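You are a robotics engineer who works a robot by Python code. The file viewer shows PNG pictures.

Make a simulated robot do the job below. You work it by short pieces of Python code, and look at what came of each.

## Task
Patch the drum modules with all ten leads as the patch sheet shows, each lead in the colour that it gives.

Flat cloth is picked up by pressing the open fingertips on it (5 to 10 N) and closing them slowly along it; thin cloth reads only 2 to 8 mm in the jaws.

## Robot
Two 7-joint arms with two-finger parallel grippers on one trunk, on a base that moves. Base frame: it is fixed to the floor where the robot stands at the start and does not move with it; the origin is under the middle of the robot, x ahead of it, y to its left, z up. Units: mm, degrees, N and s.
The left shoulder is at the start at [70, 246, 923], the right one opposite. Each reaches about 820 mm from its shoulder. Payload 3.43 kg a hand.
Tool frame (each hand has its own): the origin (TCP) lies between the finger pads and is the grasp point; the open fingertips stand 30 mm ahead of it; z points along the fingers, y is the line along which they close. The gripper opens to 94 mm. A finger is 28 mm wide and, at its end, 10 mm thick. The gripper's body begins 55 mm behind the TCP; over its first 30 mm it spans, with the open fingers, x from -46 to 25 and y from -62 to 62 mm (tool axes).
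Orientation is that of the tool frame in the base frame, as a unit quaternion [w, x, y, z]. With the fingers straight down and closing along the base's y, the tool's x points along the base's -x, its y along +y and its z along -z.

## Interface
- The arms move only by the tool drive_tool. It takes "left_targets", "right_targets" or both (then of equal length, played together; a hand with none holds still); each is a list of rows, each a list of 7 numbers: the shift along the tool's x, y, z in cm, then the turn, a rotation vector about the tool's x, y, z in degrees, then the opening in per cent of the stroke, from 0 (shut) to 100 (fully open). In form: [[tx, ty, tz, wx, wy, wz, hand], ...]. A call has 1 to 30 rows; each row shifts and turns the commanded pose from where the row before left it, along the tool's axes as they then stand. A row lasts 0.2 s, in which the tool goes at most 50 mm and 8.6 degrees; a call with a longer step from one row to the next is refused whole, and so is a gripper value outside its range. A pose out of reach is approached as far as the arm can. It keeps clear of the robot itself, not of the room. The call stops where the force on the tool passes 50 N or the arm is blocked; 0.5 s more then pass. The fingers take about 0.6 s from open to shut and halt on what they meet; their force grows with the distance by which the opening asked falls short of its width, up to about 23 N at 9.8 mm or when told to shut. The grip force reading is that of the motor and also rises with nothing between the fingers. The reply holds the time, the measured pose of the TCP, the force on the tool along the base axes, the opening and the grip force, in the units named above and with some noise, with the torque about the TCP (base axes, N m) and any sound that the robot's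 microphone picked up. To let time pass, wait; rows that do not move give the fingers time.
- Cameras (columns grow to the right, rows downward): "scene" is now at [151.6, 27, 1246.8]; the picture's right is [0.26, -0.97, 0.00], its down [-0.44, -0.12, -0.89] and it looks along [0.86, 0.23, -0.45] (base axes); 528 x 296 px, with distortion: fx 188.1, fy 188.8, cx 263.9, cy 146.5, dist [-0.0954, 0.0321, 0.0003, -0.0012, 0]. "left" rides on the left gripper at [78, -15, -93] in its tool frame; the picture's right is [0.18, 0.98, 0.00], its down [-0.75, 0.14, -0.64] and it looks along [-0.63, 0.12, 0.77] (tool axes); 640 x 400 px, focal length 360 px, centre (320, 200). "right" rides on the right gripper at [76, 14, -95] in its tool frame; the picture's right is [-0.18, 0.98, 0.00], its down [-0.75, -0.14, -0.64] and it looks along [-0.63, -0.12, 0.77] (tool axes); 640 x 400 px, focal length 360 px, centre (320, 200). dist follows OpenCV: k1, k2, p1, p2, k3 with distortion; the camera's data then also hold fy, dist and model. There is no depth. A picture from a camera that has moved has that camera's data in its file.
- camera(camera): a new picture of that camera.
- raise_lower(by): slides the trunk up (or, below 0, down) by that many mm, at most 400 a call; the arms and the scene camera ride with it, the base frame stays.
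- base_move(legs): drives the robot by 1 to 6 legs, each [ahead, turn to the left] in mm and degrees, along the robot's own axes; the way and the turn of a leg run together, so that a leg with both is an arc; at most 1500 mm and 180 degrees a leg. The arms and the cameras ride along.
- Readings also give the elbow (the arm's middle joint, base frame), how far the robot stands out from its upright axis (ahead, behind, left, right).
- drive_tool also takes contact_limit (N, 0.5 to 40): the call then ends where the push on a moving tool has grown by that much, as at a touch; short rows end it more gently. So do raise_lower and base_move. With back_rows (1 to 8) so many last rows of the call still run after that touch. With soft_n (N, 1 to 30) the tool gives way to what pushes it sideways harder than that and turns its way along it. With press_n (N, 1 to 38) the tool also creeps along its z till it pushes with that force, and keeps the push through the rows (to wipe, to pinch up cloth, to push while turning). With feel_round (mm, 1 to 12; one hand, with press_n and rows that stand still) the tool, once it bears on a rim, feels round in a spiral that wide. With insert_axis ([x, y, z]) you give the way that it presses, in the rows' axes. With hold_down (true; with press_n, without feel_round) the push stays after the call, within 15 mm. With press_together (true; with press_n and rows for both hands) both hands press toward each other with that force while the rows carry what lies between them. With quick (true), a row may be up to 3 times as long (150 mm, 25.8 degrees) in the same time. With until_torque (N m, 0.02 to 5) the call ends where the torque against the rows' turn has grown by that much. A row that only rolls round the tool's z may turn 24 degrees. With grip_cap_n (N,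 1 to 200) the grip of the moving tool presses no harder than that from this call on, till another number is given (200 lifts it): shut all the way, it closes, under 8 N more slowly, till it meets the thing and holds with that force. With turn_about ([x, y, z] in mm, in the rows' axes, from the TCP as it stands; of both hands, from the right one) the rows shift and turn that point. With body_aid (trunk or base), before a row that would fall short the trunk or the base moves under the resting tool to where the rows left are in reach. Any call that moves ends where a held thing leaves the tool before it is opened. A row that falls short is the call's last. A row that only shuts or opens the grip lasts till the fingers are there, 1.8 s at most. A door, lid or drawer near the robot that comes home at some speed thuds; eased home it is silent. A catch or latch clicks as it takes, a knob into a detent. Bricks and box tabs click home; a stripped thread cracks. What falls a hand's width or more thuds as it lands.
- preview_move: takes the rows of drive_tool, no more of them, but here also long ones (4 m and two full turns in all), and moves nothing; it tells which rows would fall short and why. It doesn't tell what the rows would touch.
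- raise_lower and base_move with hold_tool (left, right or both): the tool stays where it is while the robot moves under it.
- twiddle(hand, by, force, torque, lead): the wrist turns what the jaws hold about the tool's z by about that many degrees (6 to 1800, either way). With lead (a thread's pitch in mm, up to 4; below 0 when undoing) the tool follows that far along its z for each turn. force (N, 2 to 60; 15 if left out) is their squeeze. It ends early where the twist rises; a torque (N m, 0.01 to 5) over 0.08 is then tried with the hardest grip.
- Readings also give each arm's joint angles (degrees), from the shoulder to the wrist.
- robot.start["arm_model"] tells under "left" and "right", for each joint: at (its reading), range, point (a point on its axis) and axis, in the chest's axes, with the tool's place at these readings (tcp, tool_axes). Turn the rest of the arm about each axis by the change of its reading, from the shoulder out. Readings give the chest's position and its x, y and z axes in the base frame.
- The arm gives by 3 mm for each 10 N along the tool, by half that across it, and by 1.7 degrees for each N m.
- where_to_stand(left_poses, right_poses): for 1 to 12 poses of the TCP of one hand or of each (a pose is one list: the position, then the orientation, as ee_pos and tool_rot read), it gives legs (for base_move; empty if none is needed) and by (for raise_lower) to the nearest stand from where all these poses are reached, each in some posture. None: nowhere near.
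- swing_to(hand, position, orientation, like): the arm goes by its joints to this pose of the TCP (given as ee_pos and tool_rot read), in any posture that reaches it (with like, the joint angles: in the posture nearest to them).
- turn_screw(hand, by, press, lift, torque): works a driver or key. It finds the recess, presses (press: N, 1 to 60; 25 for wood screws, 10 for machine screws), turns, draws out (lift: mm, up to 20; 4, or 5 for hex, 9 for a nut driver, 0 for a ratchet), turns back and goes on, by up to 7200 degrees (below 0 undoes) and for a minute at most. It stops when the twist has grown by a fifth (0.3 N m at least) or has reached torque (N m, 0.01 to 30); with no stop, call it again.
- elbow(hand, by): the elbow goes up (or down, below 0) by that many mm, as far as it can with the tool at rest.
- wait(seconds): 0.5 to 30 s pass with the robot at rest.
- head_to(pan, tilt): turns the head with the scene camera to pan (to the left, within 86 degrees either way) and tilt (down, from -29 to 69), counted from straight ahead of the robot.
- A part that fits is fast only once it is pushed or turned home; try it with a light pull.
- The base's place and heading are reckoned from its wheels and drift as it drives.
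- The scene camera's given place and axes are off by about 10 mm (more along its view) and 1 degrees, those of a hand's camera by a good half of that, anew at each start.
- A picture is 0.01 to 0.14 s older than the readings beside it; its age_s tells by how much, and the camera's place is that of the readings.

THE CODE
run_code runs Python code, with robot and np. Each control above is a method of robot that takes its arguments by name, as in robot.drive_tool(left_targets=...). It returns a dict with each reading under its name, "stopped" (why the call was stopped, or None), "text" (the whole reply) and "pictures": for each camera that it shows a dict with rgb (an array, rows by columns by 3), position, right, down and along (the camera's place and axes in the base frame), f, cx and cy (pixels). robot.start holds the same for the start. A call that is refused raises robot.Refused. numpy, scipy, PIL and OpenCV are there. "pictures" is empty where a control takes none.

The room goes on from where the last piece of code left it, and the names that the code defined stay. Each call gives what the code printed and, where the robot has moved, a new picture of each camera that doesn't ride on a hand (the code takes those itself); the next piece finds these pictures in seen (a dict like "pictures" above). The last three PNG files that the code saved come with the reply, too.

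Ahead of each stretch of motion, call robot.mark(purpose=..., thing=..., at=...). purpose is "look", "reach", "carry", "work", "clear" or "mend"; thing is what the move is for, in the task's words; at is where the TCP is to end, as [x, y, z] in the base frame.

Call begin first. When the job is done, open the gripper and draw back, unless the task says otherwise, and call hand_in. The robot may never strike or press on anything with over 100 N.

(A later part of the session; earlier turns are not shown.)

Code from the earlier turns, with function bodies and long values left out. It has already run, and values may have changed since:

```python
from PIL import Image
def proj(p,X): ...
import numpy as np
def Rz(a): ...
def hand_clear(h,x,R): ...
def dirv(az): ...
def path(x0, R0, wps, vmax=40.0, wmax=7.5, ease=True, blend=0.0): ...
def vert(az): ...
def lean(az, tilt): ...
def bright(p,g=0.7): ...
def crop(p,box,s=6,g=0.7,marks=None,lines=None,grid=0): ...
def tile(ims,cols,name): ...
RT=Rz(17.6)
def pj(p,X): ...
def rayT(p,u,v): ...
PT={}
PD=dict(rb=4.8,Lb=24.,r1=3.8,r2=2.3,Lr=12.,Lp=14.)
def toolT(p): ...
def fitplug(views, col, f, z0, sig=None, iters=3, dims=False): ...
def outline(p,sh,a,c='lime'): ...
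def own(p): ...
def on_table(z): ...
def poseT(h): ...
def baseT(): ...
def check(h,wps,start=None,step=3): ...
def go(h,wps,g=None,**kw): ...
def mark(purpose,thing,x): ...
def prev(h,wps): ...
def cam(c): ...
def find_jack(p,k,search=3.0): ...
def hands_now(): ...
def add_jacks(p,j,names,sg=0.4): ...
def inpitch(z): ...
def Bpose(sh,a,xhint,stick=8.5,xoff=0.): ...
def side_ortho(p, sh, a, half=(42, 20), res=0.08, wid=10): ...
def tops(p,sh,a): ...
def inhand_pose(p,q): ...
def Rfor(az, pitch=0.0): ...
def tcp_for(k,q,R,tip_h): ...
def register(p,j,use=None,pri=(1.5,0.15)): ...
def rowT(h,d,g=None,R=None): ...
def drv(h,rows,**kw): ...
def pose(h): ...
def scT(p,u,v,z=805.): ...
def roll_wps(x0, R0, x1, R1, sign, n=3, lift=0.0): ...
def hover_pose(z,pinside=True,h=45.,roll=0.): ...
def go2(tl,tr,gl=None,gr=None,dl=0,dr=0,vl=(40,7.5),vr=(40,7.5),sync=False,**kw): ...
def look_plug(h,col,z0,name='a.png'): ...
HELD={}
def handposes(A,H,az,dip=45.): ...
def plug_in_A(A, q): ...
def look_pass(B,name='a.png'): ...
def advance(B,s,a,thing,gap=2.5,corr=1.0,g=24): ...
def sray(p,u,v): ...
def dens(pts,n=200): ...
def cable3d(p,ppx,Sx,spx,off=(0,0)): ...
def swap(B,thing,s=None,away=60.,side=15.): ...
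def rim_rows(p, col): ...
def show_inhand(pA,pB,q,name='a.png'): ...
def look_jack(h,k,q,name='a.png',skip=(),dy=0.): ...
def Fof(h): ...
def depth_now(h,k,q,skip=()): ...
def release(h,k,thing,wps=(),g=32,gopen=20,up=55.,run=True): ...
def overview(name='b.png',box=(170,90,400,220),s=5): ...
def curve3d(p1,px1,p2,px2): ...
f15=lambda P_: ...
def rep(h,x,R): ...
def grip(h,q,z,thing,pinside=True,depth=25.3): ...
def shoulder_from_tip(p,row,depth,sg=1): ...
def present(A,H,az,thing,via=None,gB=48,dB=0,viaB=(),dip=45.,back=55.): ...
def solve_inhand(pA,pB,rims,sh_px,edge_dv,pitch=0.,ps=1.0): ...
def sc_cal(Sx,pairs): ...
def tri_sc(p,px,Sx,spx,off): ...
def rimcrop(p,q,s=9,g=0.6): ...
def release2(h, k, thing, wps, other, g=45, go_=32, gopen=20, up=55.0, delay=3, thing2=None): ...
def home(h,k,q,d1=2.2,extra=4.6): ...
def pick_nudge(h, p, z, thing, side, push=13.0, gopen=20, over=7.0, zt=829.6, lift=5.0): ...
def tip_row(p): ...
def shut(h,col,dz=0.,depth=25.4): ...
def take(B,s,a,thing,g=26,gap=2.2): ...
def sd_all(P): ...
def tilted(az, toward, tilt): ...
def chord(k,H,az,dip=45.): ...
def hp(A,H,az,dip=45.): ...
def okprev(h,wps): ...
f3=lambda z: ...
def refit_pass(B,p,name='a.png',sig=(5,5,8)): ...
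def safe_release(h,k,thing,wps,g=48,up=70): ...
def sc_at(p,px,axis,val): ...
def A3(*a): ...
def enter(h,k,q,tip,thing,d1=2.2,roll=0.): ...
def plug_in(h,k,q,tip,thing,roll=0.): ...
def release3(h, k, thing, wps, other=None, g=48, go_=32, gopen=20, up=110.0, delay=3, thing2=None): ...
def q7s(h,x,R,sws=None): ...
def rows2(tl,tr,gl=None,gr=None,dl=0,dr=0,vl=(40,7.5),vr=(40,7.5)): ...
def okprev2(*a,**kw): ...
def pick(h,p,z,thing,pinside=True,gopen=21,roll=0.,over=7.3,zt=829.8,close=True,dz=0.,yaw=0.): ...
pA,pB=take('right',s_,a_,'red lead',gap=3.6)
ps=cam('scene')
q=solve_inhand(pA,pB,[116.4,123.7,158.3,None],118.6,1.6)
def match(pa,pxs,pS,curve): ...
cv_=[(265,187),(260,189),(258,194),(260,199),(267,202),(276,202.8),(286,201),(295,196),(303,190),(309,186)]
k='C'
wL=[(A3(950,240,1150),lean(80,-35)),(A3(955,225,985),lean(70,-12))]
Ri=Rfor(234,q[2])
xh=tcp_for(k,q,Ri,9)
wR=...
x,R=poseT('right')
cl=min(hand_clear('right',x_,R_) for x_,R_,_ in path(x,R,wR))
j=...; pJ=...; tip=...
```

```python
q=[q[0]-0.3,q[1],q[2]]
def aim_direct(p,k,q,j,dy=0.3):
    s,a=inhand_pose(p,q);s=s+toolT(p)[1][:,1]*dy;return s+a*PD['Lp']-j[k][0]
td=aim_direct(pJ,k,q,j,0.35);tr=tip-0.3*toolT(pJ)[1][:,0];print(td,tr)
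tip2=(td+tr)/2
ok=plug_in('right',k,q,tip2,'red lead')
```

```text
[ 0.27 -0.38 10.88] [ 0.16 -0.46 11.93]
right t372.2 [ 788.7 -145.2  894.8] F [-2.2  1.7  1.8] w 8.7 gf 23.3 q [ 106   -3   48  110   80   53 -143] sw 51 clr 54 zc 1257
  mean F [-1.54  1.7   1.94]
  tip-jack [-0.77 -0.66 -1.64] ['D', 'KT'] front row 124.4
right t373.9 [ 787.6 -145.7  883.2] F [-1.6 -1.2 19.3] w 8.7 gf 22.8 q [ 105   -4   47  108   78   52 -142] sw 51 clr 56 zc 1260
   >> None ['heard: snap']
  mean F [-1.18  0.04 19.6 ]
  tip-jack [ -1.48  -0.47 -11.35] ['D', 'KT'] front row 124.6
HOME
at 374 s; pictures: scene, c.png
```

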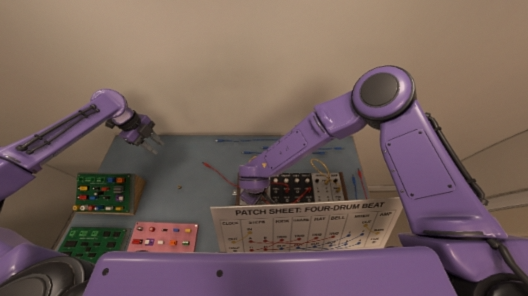

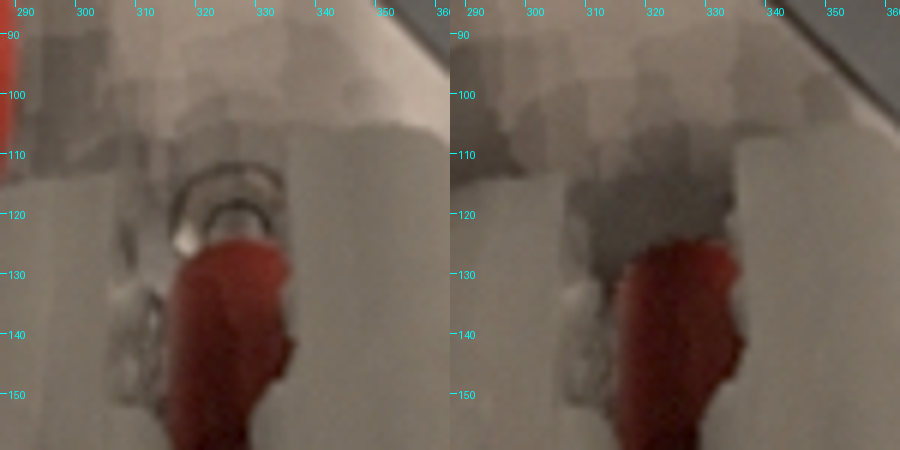

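```python
ps=cam('scene');pl=cam('left')
sh=scT(ps,204.8,164.2);re=scT(ps,211.5,167.5);az0=np.degrees(np.arctan2(*(sh-re)[1::-1]));print(sh,re,az0)
z0,e=fitplug([(pl,own(pl))],'r',on_table,[sh[0],sh[1],az0],iters=4);print(z0,e)
tile([crop(ps,(185,150,265,190),10,grid=10),crop(pl,(0,0,640,400),1,lines=outline(pl,*on_table(z0)))],2,'a.png')
H=A3(908,45,1020);azH=60;print(chord('C',H,azH))
a,(xA,RA),(xB,RB)=hp('left',H,azH)
print(rep('left',xA,RA),hand_clear('left',xA,RA),rep('right',xB,RB),rep('right',xB-100*a,RB))
xr,Rr=poseT('right')
w0=(A3(855,-115,1055),vert(212))
wR=[(xr+[0,0,60],Rr),(xr+[22,8,125],Rr@Rz(6)),w0]+roll_wps(*w0,xB-100*a+[8,0,10],RB,+1,n=3,lift=15)
def minclear(h,wps):
    x,R=poseT(h);c=[hand_clear(h,x_,R_) for x_,R_,_ in path(x,R,wps,15,4)];return round(min(c),1),int(np.argmin(c)),len(c)
print(minclear('right',wR));okprev('right',wR)
```

```text
[958.93  82.63 805.  ] [943.3   50.86 805.  ] 63.79585562468999
[965.04  83.59  58.65] 0.0770667401417255
258.42124035761145
-114..36 c78 71.58185796641192 24..90 c80 0..96 c85
(np.float64(30.6), 4, 54)
right preview: every row is in reach
at 374 s; pictures: scene, a.png
```

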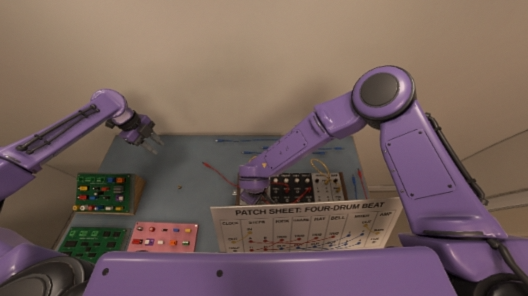

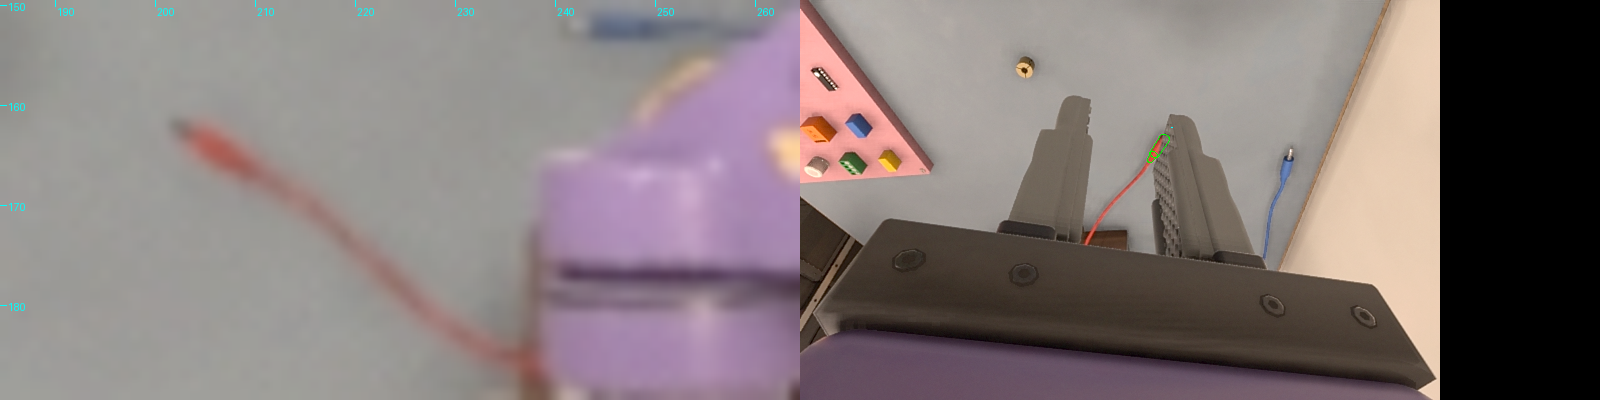

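```python
z0=[963,83,61];xL,RL=hover_pose(z0,h=50)
r=release3('right','C','red lead',wR,[(xL+[5,25,45],RL),(xL,RL)],delay=14,thing2='red lead (second plug)')
pP,zP=look_plug('left','r',z0);ps=overview()
```

```text
right preview: every row is in reach
left preview: every row is in reach
right t380.3 [ 869.3  -38.8 1127.2] F [ 0.  -0.6 -0.3] w 45.2 gf 0.0 q [120  14  68 118  58  39  53] sw 57 clr 100 zc 1256
left t380.3 [967.8  88.7 881.4] F [ 0.2 -0.3 -0.4] w 29.5 gf 0.0 q [ 71  53  84  95 -79 -83 -51] sw -86 clr 95 zc 1256
plug [963.46  83.78  59.44] rms 0.113 moved [ 0.46  0.78 -1.56]
at 380 s; pictures: scene, a.png, b.png
```

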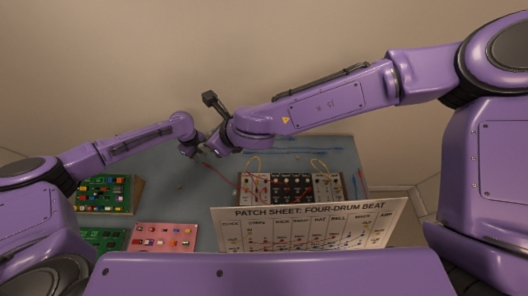

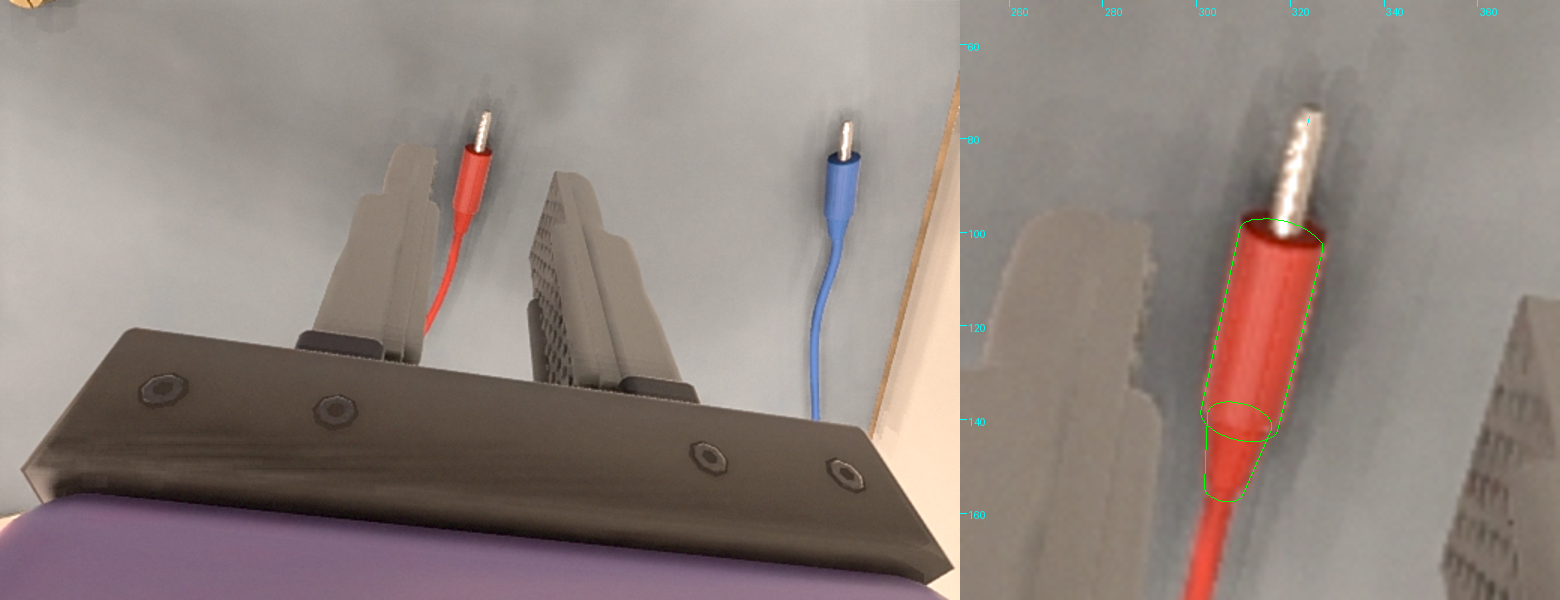

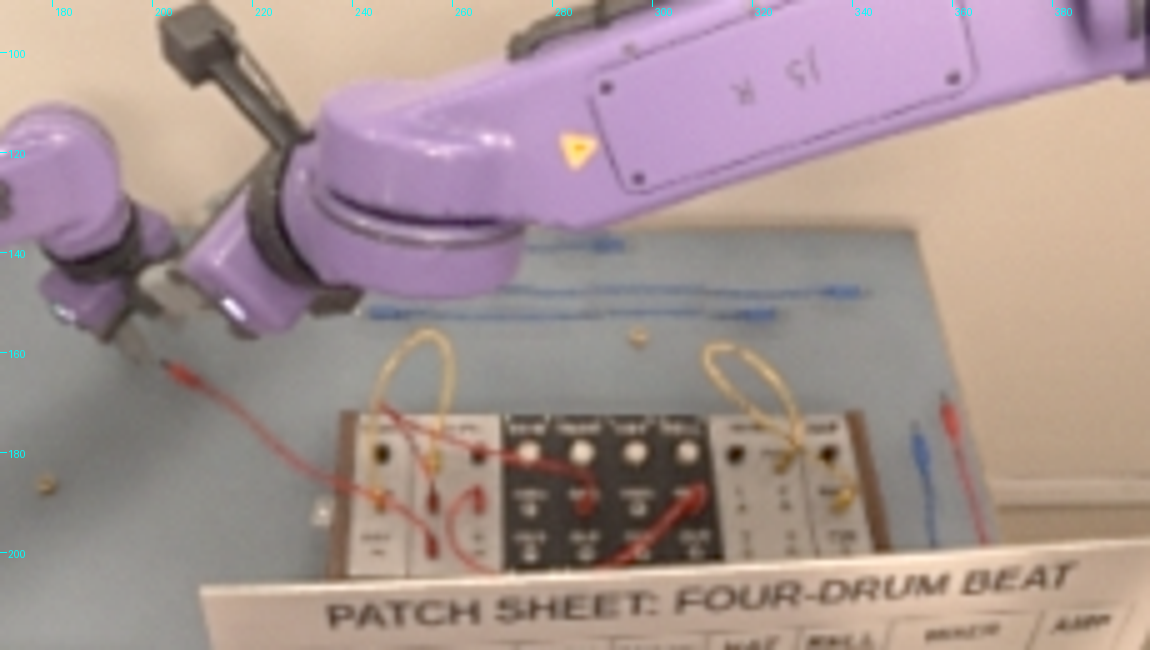

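```python
pP,zP=look_plug('left','r',zP);zP2=zP+np.r_[dirv(zP[2])[:2]*0.8,0]
c=pick('left',pP,zP2,'red lead',gopen=22,over=7.0)
tip_row(c).save('c.png')
```

```text
plug [963.48  83.82  59.46] rms 0.113 moved [0.02 0.04 0.02]
left t381.7 [966.3  91.  831.1] F [ 0.6  1.2 -0.1] w 21.0 gf 0.1 q [ 65  50  84  88 -85 -77 -56] sw -85 clr 97 zc 1260
in hand [-10.4    0.39  25.6 ] axis [1.   0.02 0.  ] rms 0.148
left t382.5 [966.3  89.9 831.1] F [ 0.  -0.6  1.7] w 8.6 gf 22.8 q [ 65  50  84  88 -85 -77 -55] sw -85 clr 96 zc 1260
at 383 s; pictures: scene, a.png, c.png
```

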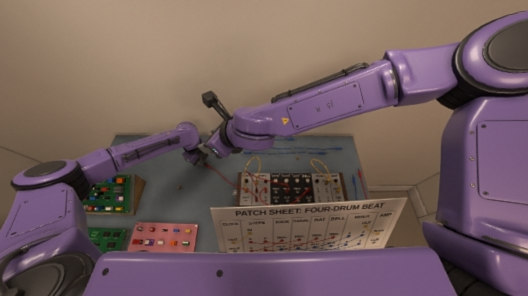

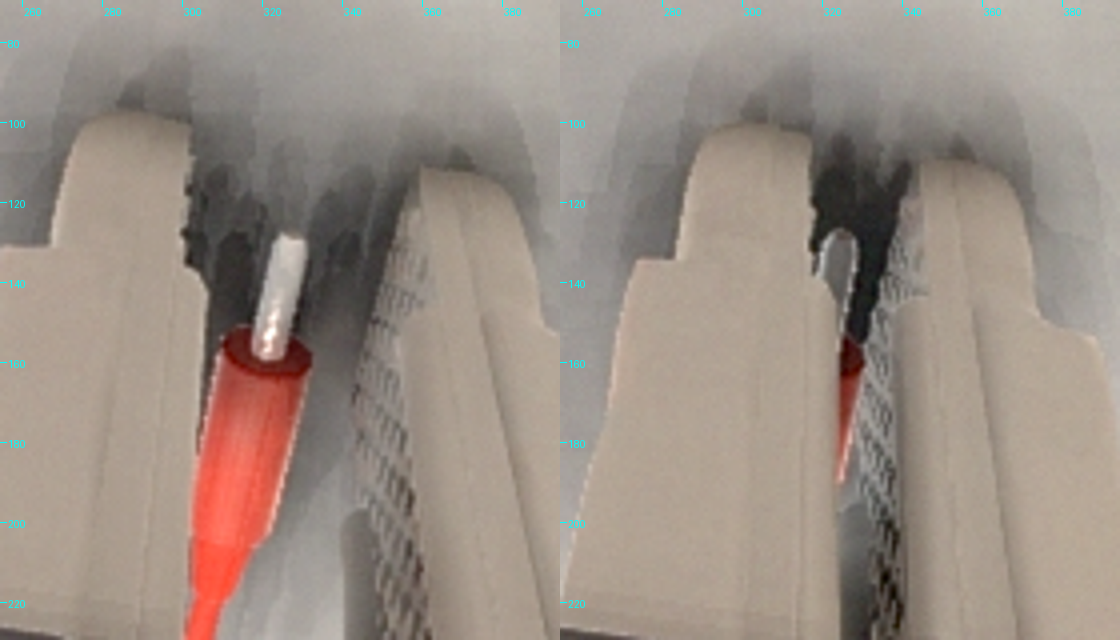

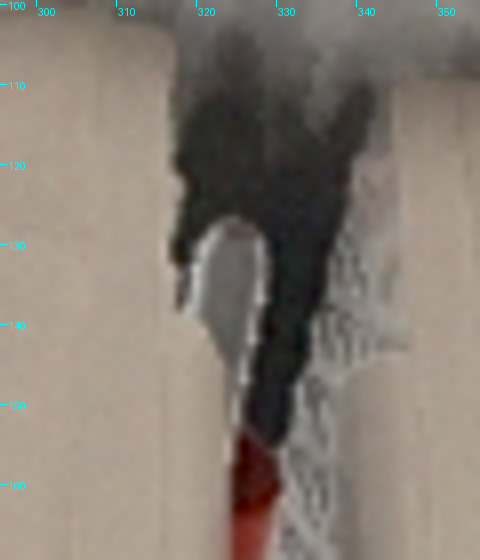

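```python
HELD['left']['s']=np.array([shoulder_from_tip(c,126.4,26.0),0,26.0]);print(HELD['left'])
x,R=poseT('left')
pB,s_,a_=present('left',H,azH,'red lead',via=[(x+[-5,-6,45],R)],dB=4)
q3,s3,a3=refit_pass('right',pB,'c.png')
```

```text
{'s': array([-7.37,  0.  , 26.  ]), 'sg': 1, 'col': 'r'}
left preview: every row is in reach
right preview: every row is in reach
left t384.9 [ 919.5   68.4 1031.6] F [-0.4  0.  -0.2] w 8.6 gf 23.1 q [  76   65   94   94  -20 -102  -65] sw -89 clr 76 zc 1251
right t384.9 [ 874.5  -11.8 1088.7] F [ 0.3 -0.4 -0.1] w 45.2 gf 0.2 q [115   8  67 112  51  39  58] sw 59 clr 81 zc 1251
offset [ 0.97 -0.15] rms 0.094 in taker [-0.39 -0.37 99.15] [-0.01  0.01  1.  ]
offset [ 0.98 -0.05  0.94] rms 0.09 in taker [-0.48 -0.35 99.14] [-0.02  0.01  1.  ]
at 385 s; pictures: scene, a.png, c.png
```

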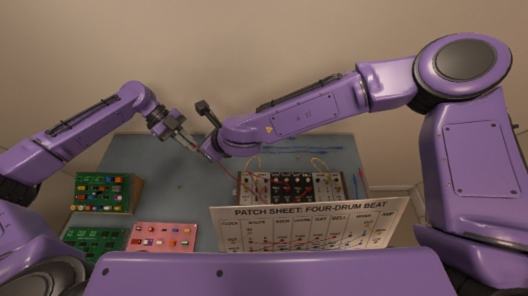

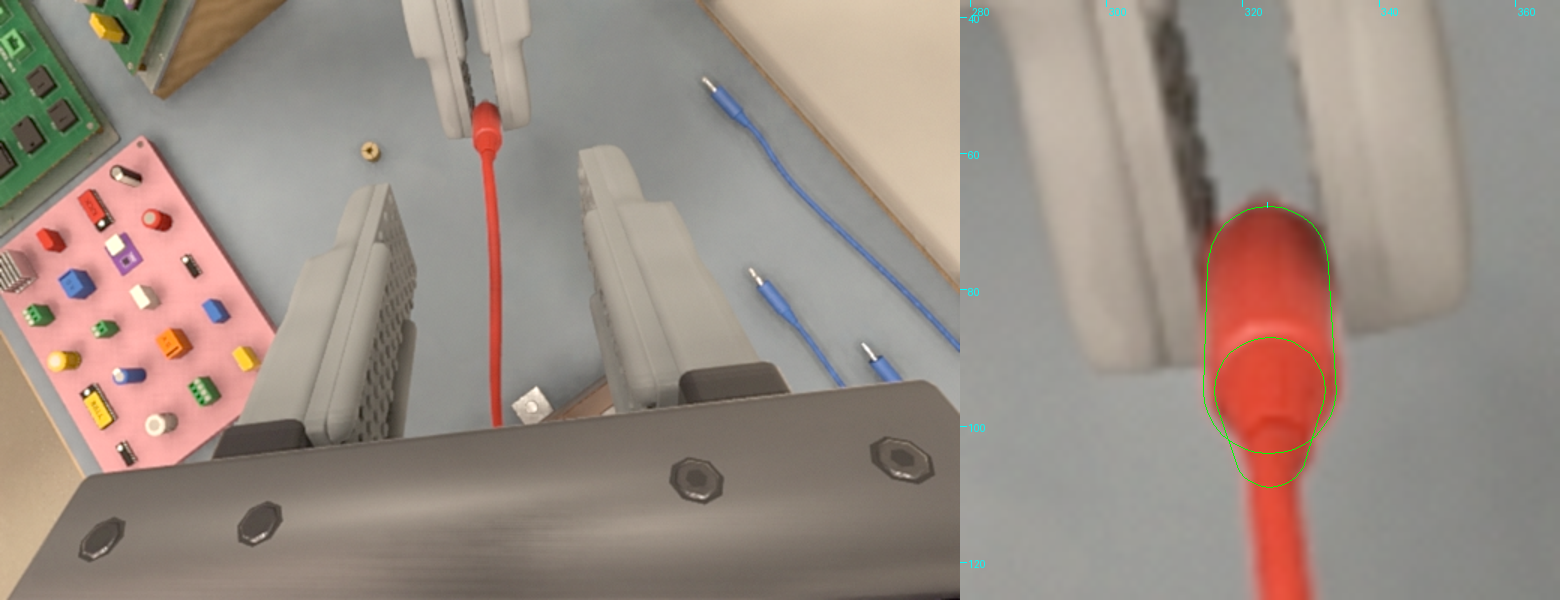

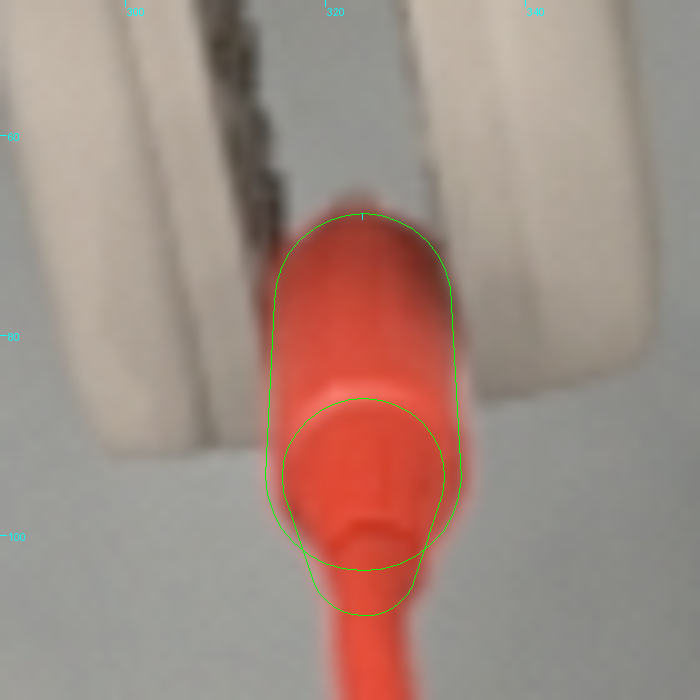

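```python
pA,pB=take('right',s_,a_,'red lead',gap=3.4)
```

```text
right t386.3 [ 894.1   25.8 1043.3] F [-0.5 -0.7  0.1] w 23.8 gf 0.1 q [107   0  65 101  46  38  59] sw 61 clr 72 zc 1251
offset [0.85 0.21] rms 0.117 in taker [ 1.25  0.5  37.36] [-0.01 -0.    1.  ]
right t387.4 [ 894.    25.1 1043.1] F [-0.2 -0.5  0. ] w 8.8 gf 22.9 q [107   0  65 101  46  38  59] sw 61 clr 71 zc 1251
left t389.7 [ 946.9  114.  1063.6] F [ 0.5  0.3 -0.3] w 29.8 gf 0.0 q [  81   64   93   84  -11 -114  -63] sw -90 clr 49 zc 1251
right t389.7 [ 894.    25.2 1043. ] F [0.5 0.2 0. ] w 8.8 gf 22.7 q [107   0  65 101  46  38  59] sw 61 clr 71 zc 1251
(np.float64(119.43845104264331), 326)
A finger marks [[295.8130619254199, 140.08629598463898], [327.78542385158175, 145.41581077258], [298.0522956984492, 116.59912098095934], [326.902772637633, 121.64546171402964]] A shoulder [315.52 114.1 ] B rims [112.19 119.4  153.16 173.07]
at 390 s; pictures: scene, b.png, a.png
```

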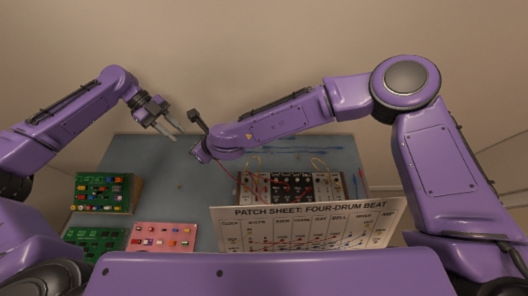

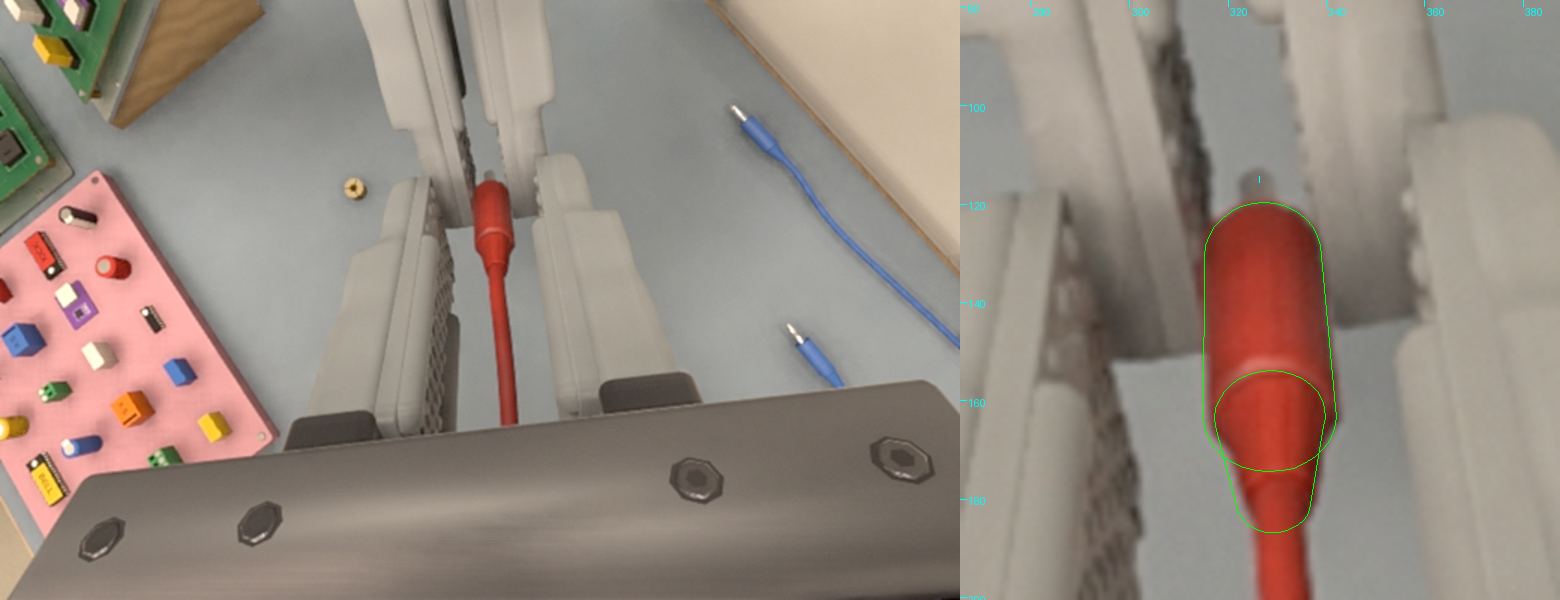

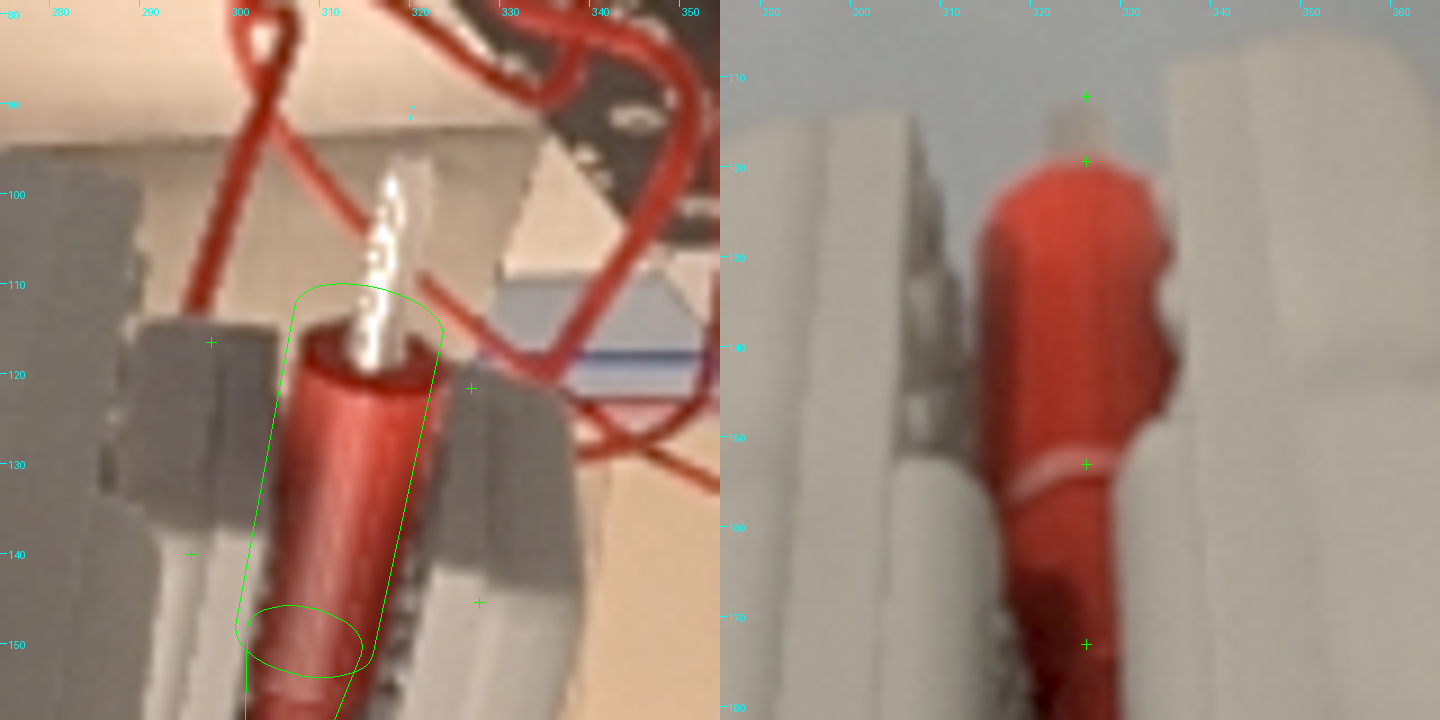

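```python
q=solve_inhand(pA,pB,[112.4,119.3,154.0,None],118.5,-2.7)
k='KT';Ri=Rfor(180,q[2]);xh=tcp_for(k,q,Ri,9)
wR=[(A3(905,-75,1070),tilted(112,60,22)),(A3(905,-175,1065),vert(160)),(A3(868,-222,1040),tilted(180,180,6)),(A3(828,-219,990),tilted(180,180,7)),(xh+[-3,0,35],tilted(180,180,2)),(xh,Ri)]
print(minclear('right',wR));okprev('right',wR)
tile([Image.fromarray(bright(pA)).resize((960,600))],1,'a.png')
# r4 and b4 on the right side
ps=cam('scene');crop(ps,(335,155,385,210),14,grid=5).save('b.png')
```

```text
in hand [ 1.85 36.97 -0.26] res [-0.44  0.26 -0.11  0.01 -0.26]
(np.float64(48.6), 37, 44)
right preview: every row is in reach
at 390 s; pictures: scene, a.png, b.png
```

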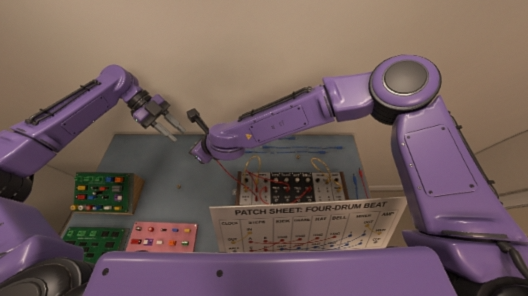

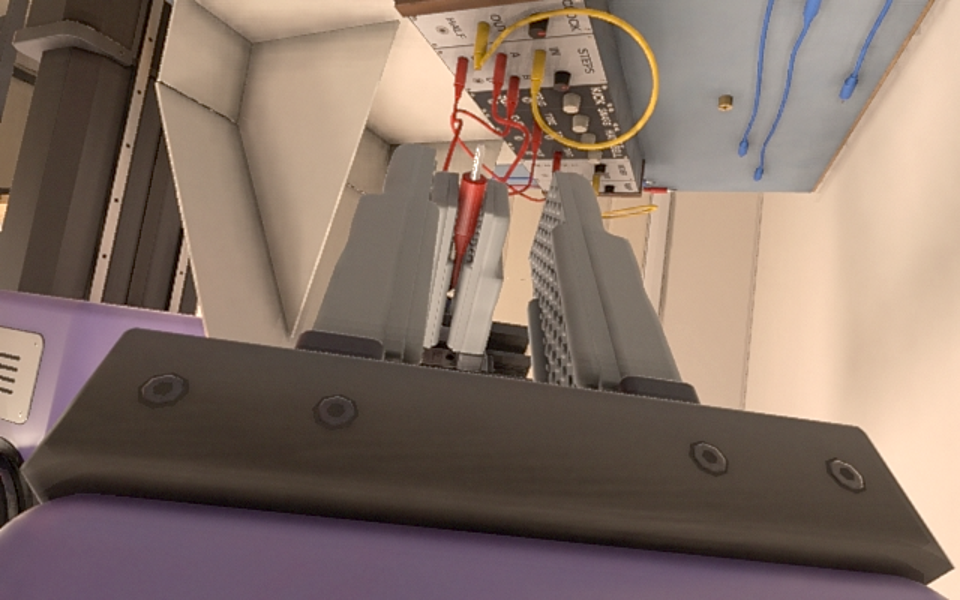

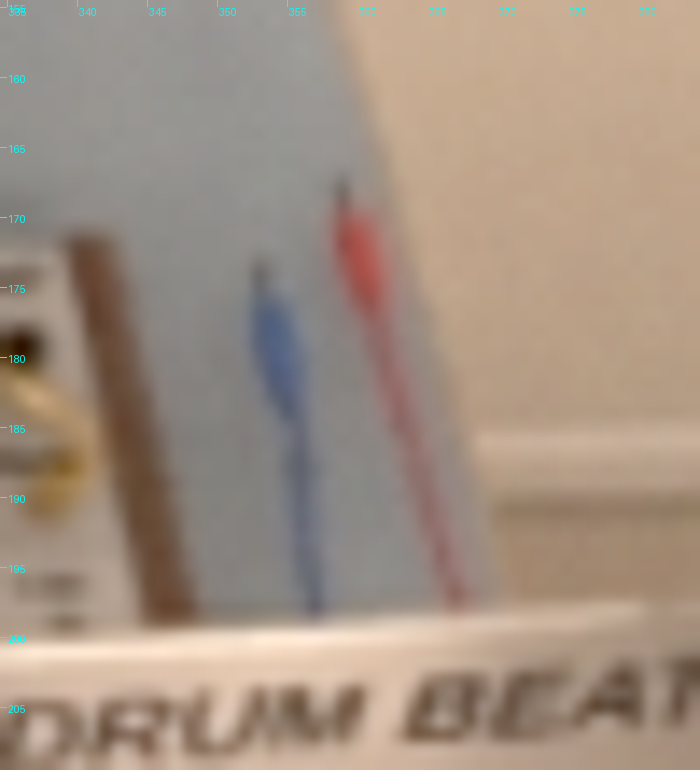

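```python
mark('carry','red lead',xh)
go('right',wR,vmax=32)
pJ,tip,j=look_jack('right',k,q,dy=-0.3);rimcrop(pJ,q).save('c.png');overview()
if k in j: print(aim_direct(pJ,k,q,j,-0.3))
```

```text
right t395.0 [ 823.1 -219.2  907. ] F [0.1 0.3 0.9] w 8.8 gf 22.9 q [111  11  44 116  80  52 -99] sw 50 clr 76 zc 1253
{'KO': ([-1.4, 2.3], 1.38), 'SO': ([-0.9, 1.2], 1.37), 'HT': ([-0.9, 0.8], 1.11), 'HO': ([-0.9, 1.1], 1.18), 'BO': ([-1.0, 0.8], 1.16), 'M1': ([-1.2, 0.5], 0.7)}
aim KT [-0.1  1. ] 0.53
used ['SO', 'HT', 'HO', 'BO', 'M1'] e [ 0.8  -1.57 -0.37  0.06  0.01  0.19] rms 0.18 tip-jack [-0.97 -2.2  10.37] axis [-0.   -0.01 -1.  ] front row 120.3 model [112.3 119.5 154.1 174.6]
at 395 s; pictures: scene, a.png, c.png, b.png
```

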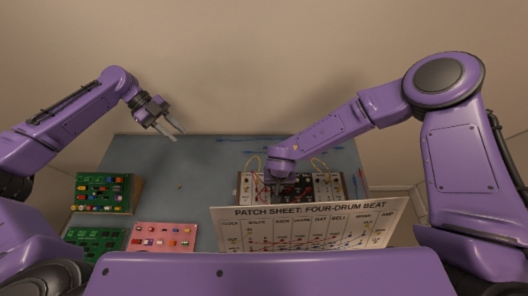

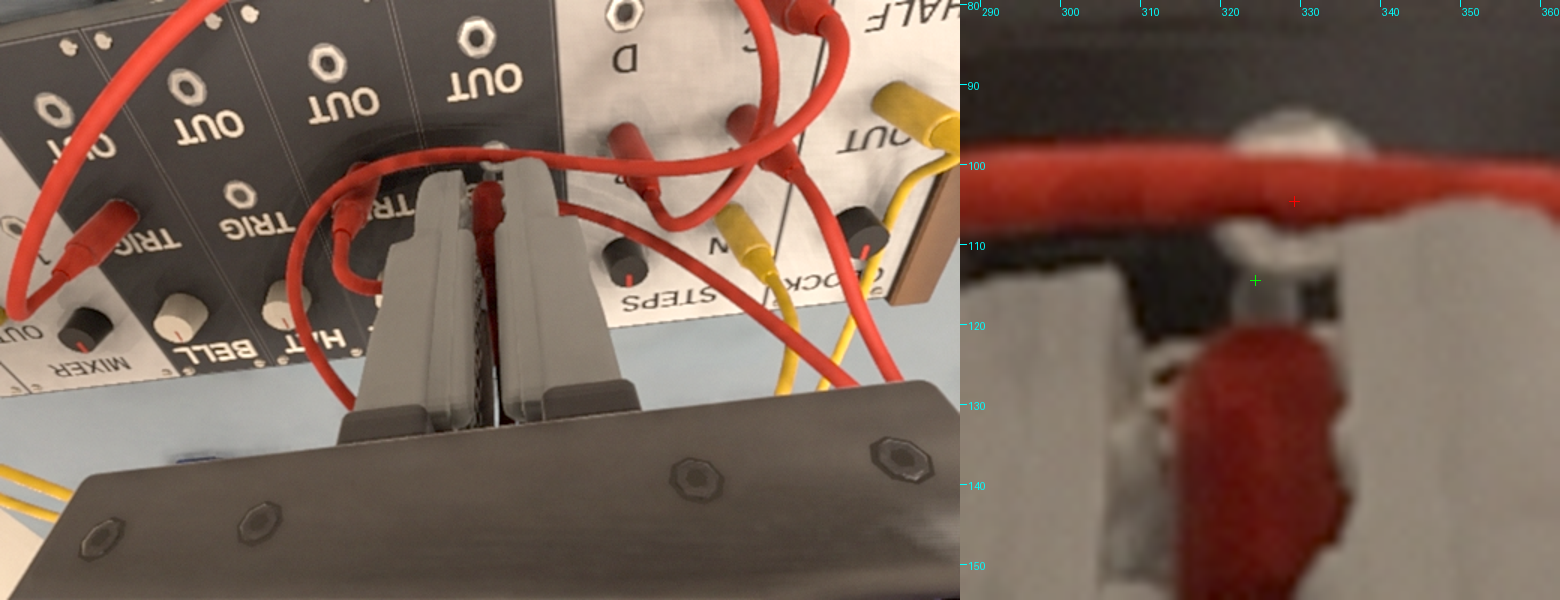

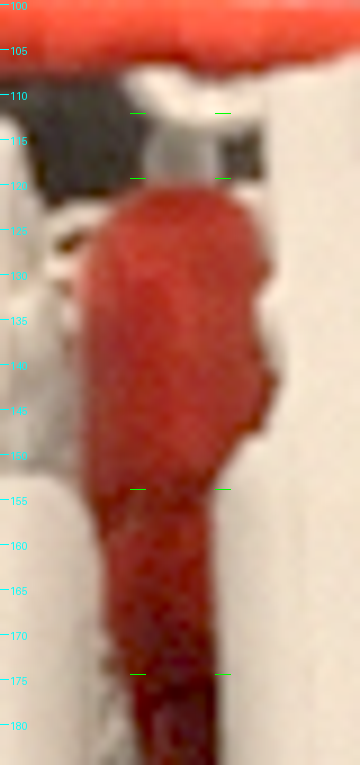

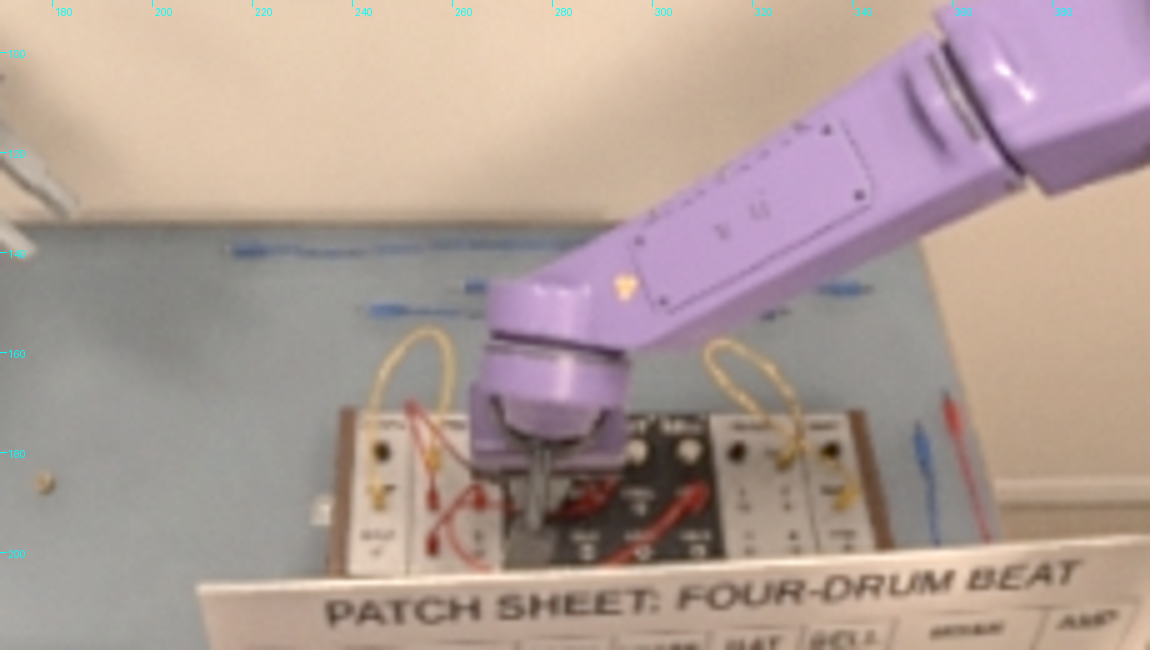

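```python
fx_,e_,_=register(pJ,j,use=['SO','HT','HO','BO','M1'])
for n in ('KO','D'):
    X,sc,_,_=find_jack(pJ,n,3.5);print(n,fx_(X)-PT[n],sc)
q=[q[0]-0.3,q[1],q[2]];tip2=tip+[0.3,0.5,-0.3]
p,t,F=enter('right',k,q,tip2,'red lead')
tile([Image.fromarray(bright(p)).resize((960,600)),crop(p,(288,80,363,155),8,grid=10)],2,'a.png')
```

```text
KO [-0.6   1.02 -0.46] 1.3810751596584059
D [ 0.77 -0.68 -0.35] 0.9439745098633584
right t396.8 [ 824.4 -216.9  896.4] F [0.  0.  0.1] w 8.8 gf 22.7 q [109  10  44 114  79  51 -99] sw 50 clr 73 zc 1253
  mean F [0.03 0.01 0.85]
  tip-jack [ 1.45 -0.35 -0.83] ['SO', 'HT', 'HO', 'BO'] front row 119.8
at 397 s; pictures: scene, a.png
```

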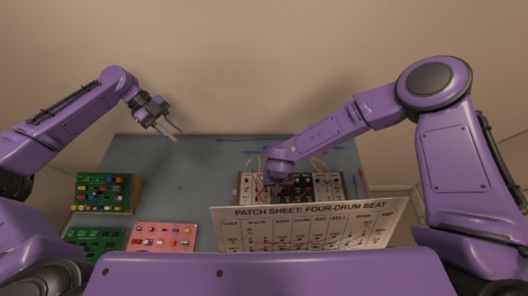

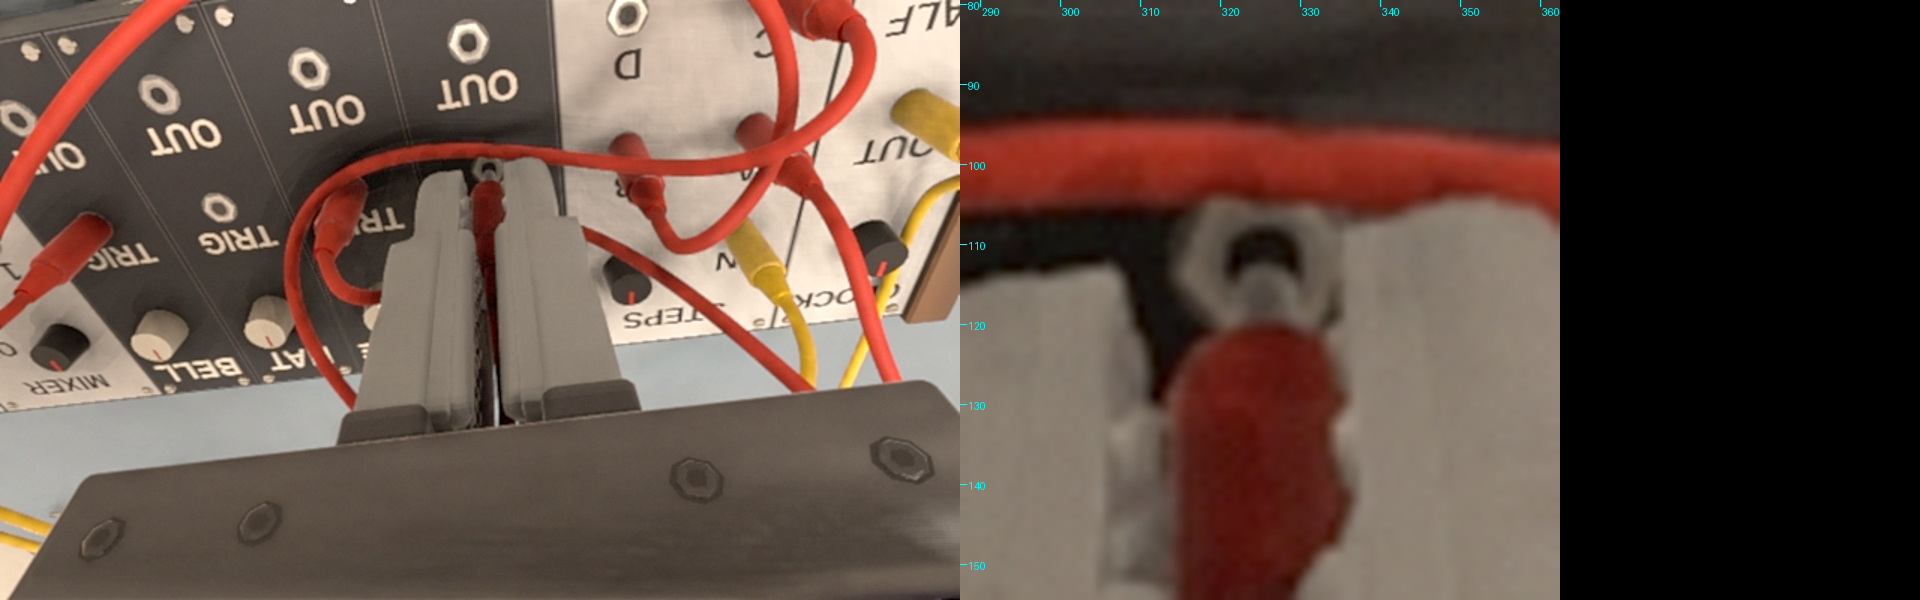

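```python
PT['KO']=PT['KO']+[-0.5,0.9,0];PT['D']=PT['D']+[0.6,-0.5,0]
def nudge_home(h,k,q,d,down=2.2):
    R=poseT(h)[1]
    drv(h,[rowT(h,[d[0],d[1],0],R=R),rowT(h,[0,0,-down/2],R=R),rowT(h,[0,0,-down/2],R=R),rowT(h,[0,0,0],R=R),rowT(h,[0,0,0],R=R)]);F=Fof(h);print('  mean F',F)
    p,t=depth_now(h,k,q);ims=[crop(p,(288,85,363,160),6,grid=10)];ok=False
    if F[2]<3.2 and np.hypot(*F[:2])<3:
        p,t,ok=home(h,k,q);ims.append(crop(p,(288,85,363,160),6,grid=10))
    tile(ims,2,'c.png');print('HOME' if ok else 'not home');return ok
ok=nudge_home('right',k,q,[-1.2,0])
```

```text
right t397.9 [ 824.3 -217.7  894.8] F [-1.5  0.6  3.2] w 8.8 gf 22.6 q [109  10  43 114  79  51 -98] sw 50 clr 73 zc 1253
  mean F [-1.11  0.83  3.75]
  tip-jack [ 1.08 -0.26 -1.14] ['D', 'KO', 'SO', 'HT', 'HO', 'BO'] front row 121.8
not home
at 398 s; pictures: scene, c.png
```

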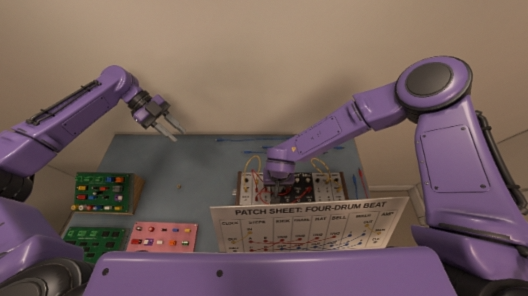

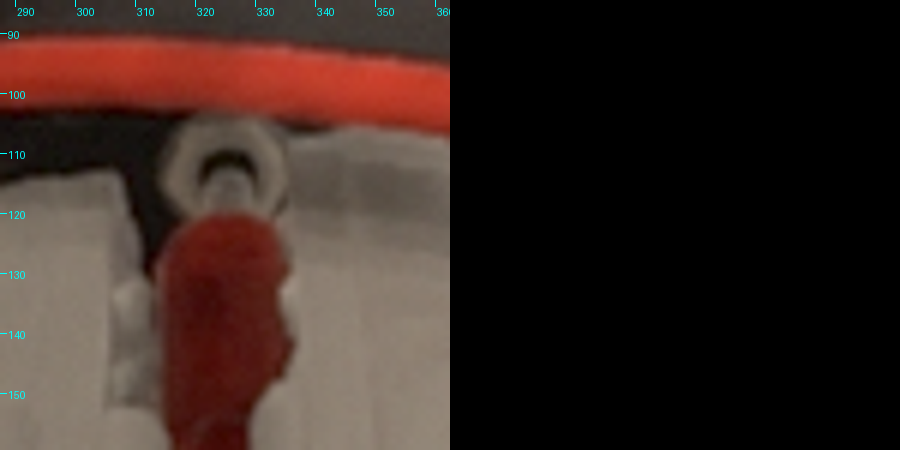

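```python
ok=nudge_home('right',k,q,[-1.4,0.1],down=1.0)
```

```text
right t399.0 [ 822.8 -216.8  893.2] F [0.2 2.  2. ] w 8.8 gf 22.9 q [109  10  43 114  78  51 -98] sw 50 clr 73 zc 1253
  mean F [0.59 1.67 2.41]
  tip-jack [ 0.16 -0.22 -3.51] ['D', 'KO', 'SO', 'HT', 'HO'] front row 120.1
right t400.7 [ 823.  -217.1  882.9] F [-0.  -0.7 16.9] w 8.8 gf 22.8 q [107   9  42 113  77  50 -97] sw 50 clr 68 zc 1253
   >> None ['heard: snap']
  mean F [ 0.33  0.02 16.65]
  tip-jack [  0.13  -0.2  -14.1 ] ['D', 'KO', 'SO', 'HT', 'HO'] front row 104.5
HOME
at 401 s; pictures: scene, c.png
```

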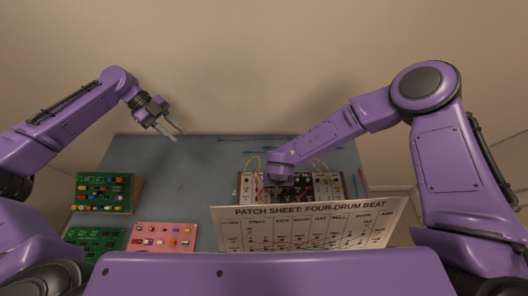

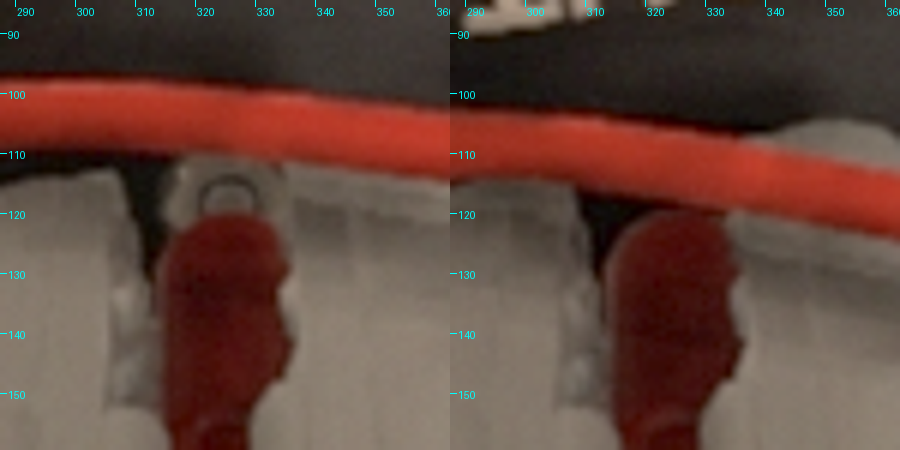

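```python
b,zc=baseT()
for kk in ('D','KO','SO','HT','HO','BO'):
    for az in (-90,-45,200):
        print(kk,az,q7s('left',PT[kk]+[0,0,40],vert(az)),'| hand',round(hand_clear('left',PT[kk]+[0,0,40],vert(az))))
print('r4 pick',q7s('right',[915,-587,830],vert(0)),hand_clear('right',A3(915,-587,830),vert(0)))
print('b4 pick',q7s('right',[892,-554,830],vert(0)),hand_clear('right',A3(892,-554,830),vert(0)))
```

```text
D -90 -119:-143(c60 m28) -102:-144(c60 m27) -84:-145(c60 m26) -66:-147(c59 m24) -48:-151(c54 m20) -29:-159(c48 m9) | hand 30
D -45 -119:-98(c60 m30) -102:-99(c60 m30) -84:-100(c60 m30) -66:-102(c59 m30) -48:-106(c54 m21) -29:-114(c48 m9) | hand 43
D 200 -119:146(c60 m25) -102:145(c60 m26) -84:144(c60 m27) -66:142(c59 m29) -48:138(c54 m21) -29:130(c48 m9) | hand 50
KO -90 -119:-141(c58 m30) -102:-142(c58 m29) -84:-143(c58 m28) -66:-146(c57 m24) -48:-152(c52 m15) -29:-162(c45 m4) | hand 41
KO -45 -119:-96(c58 m36) -102:-97(c58 m36) -84:-98(c58 m32) -66:-101(c57 m24) -48:-107(c52 m15) -29:-117(c45 m4) | hand 51
KO 200 -119:148(c58 m23) -102:147(c58 m24) -84:146(c58 m25) -66:143(c57 m24) -48:137(c52 m15) -29:127(c45 m4) | hand 51
SO -90 -119:-140(c56 m29) -102:-141(c56 m28) -84:-143(c56 m24) -66:-147(c55 m17) -48:-153(c49 m9) | hand 49
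SO -45 -119:-95(c56 m29) -102:-96(c56 m28) -84:-98(c56 m24) -66:-102(c55 m17) -48:-108(c49 m9) | hand 49
SO 200 -119:149(c56 m22) -102:148(c56 m23) -84:146(c56 m24) -66:142(c55 m17) -48:136(c49 m9) | hand 49
HT -90 -119:-147(c43 m21) -102:-148(c46 m20) -84:-150(c55 m17) -66:-155(c66 m11) -48:-162(c69 m3) | hand 77
HT -45 -119:-102(c43 m21) -102:-103(c46 m20) -84:-105(c55 m17) -66:-110(c66 m11) -48:-117(c69 m3) | hand 77
HT 200 -119:142(c43 m21) -102:141(c46 m20) -84:139(c55 m17) -66:134(c66 m11) -48:127(c69 m3) | hand 46
HO -90 -119:-141(c45 m21) -102:-142(c46 m20) -84:-144(c54 m16) -66:-148(c53 m10) -48:-155(c45 m2) | hand 47
HO -45 -119:-96(c45 m21) -102:-97(c46 m20) -84:-99(c54 m16) -66:-103(c53 m10) -48:-110(c45 m2) | hand 47
HO 200 -119:148(c45 m21) -102:147(c46 m20) -84:145(c54 m16) -66:141(c53 m10) -48:134(c45 m2) | hand 29
BO -90 -119:-142(c17 m13) -102:-143(c20 m12) -84:-146(c31 m8) -66:-150(c47 m3) | hand 38
BO -45 -119:-97(c17 m13) -102:-98(c20 m12) -84:-101(c31 m8) -66:-105(c47 m3) | hand 38
BO 200 -119:147(c17 m13) -102:146(c20 m12) -84:143(c31 m8) -66:139(c47 m3) | hand -8
r4 pick 18:2(c78 m35) 36:13(c79 m50) 54:13(c80 m50) 72:8(c80 m50) 90:0(c79 m23) 56.66065264130884
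b4 pick 18:18(c82 m42) 36:26(c82 m42) 54:23(c82 m42) 72:16(c83 m42) 90:6(c83 m23) 40.104053883222775
at 401 s; pictures: none, as the robot has not moved
```

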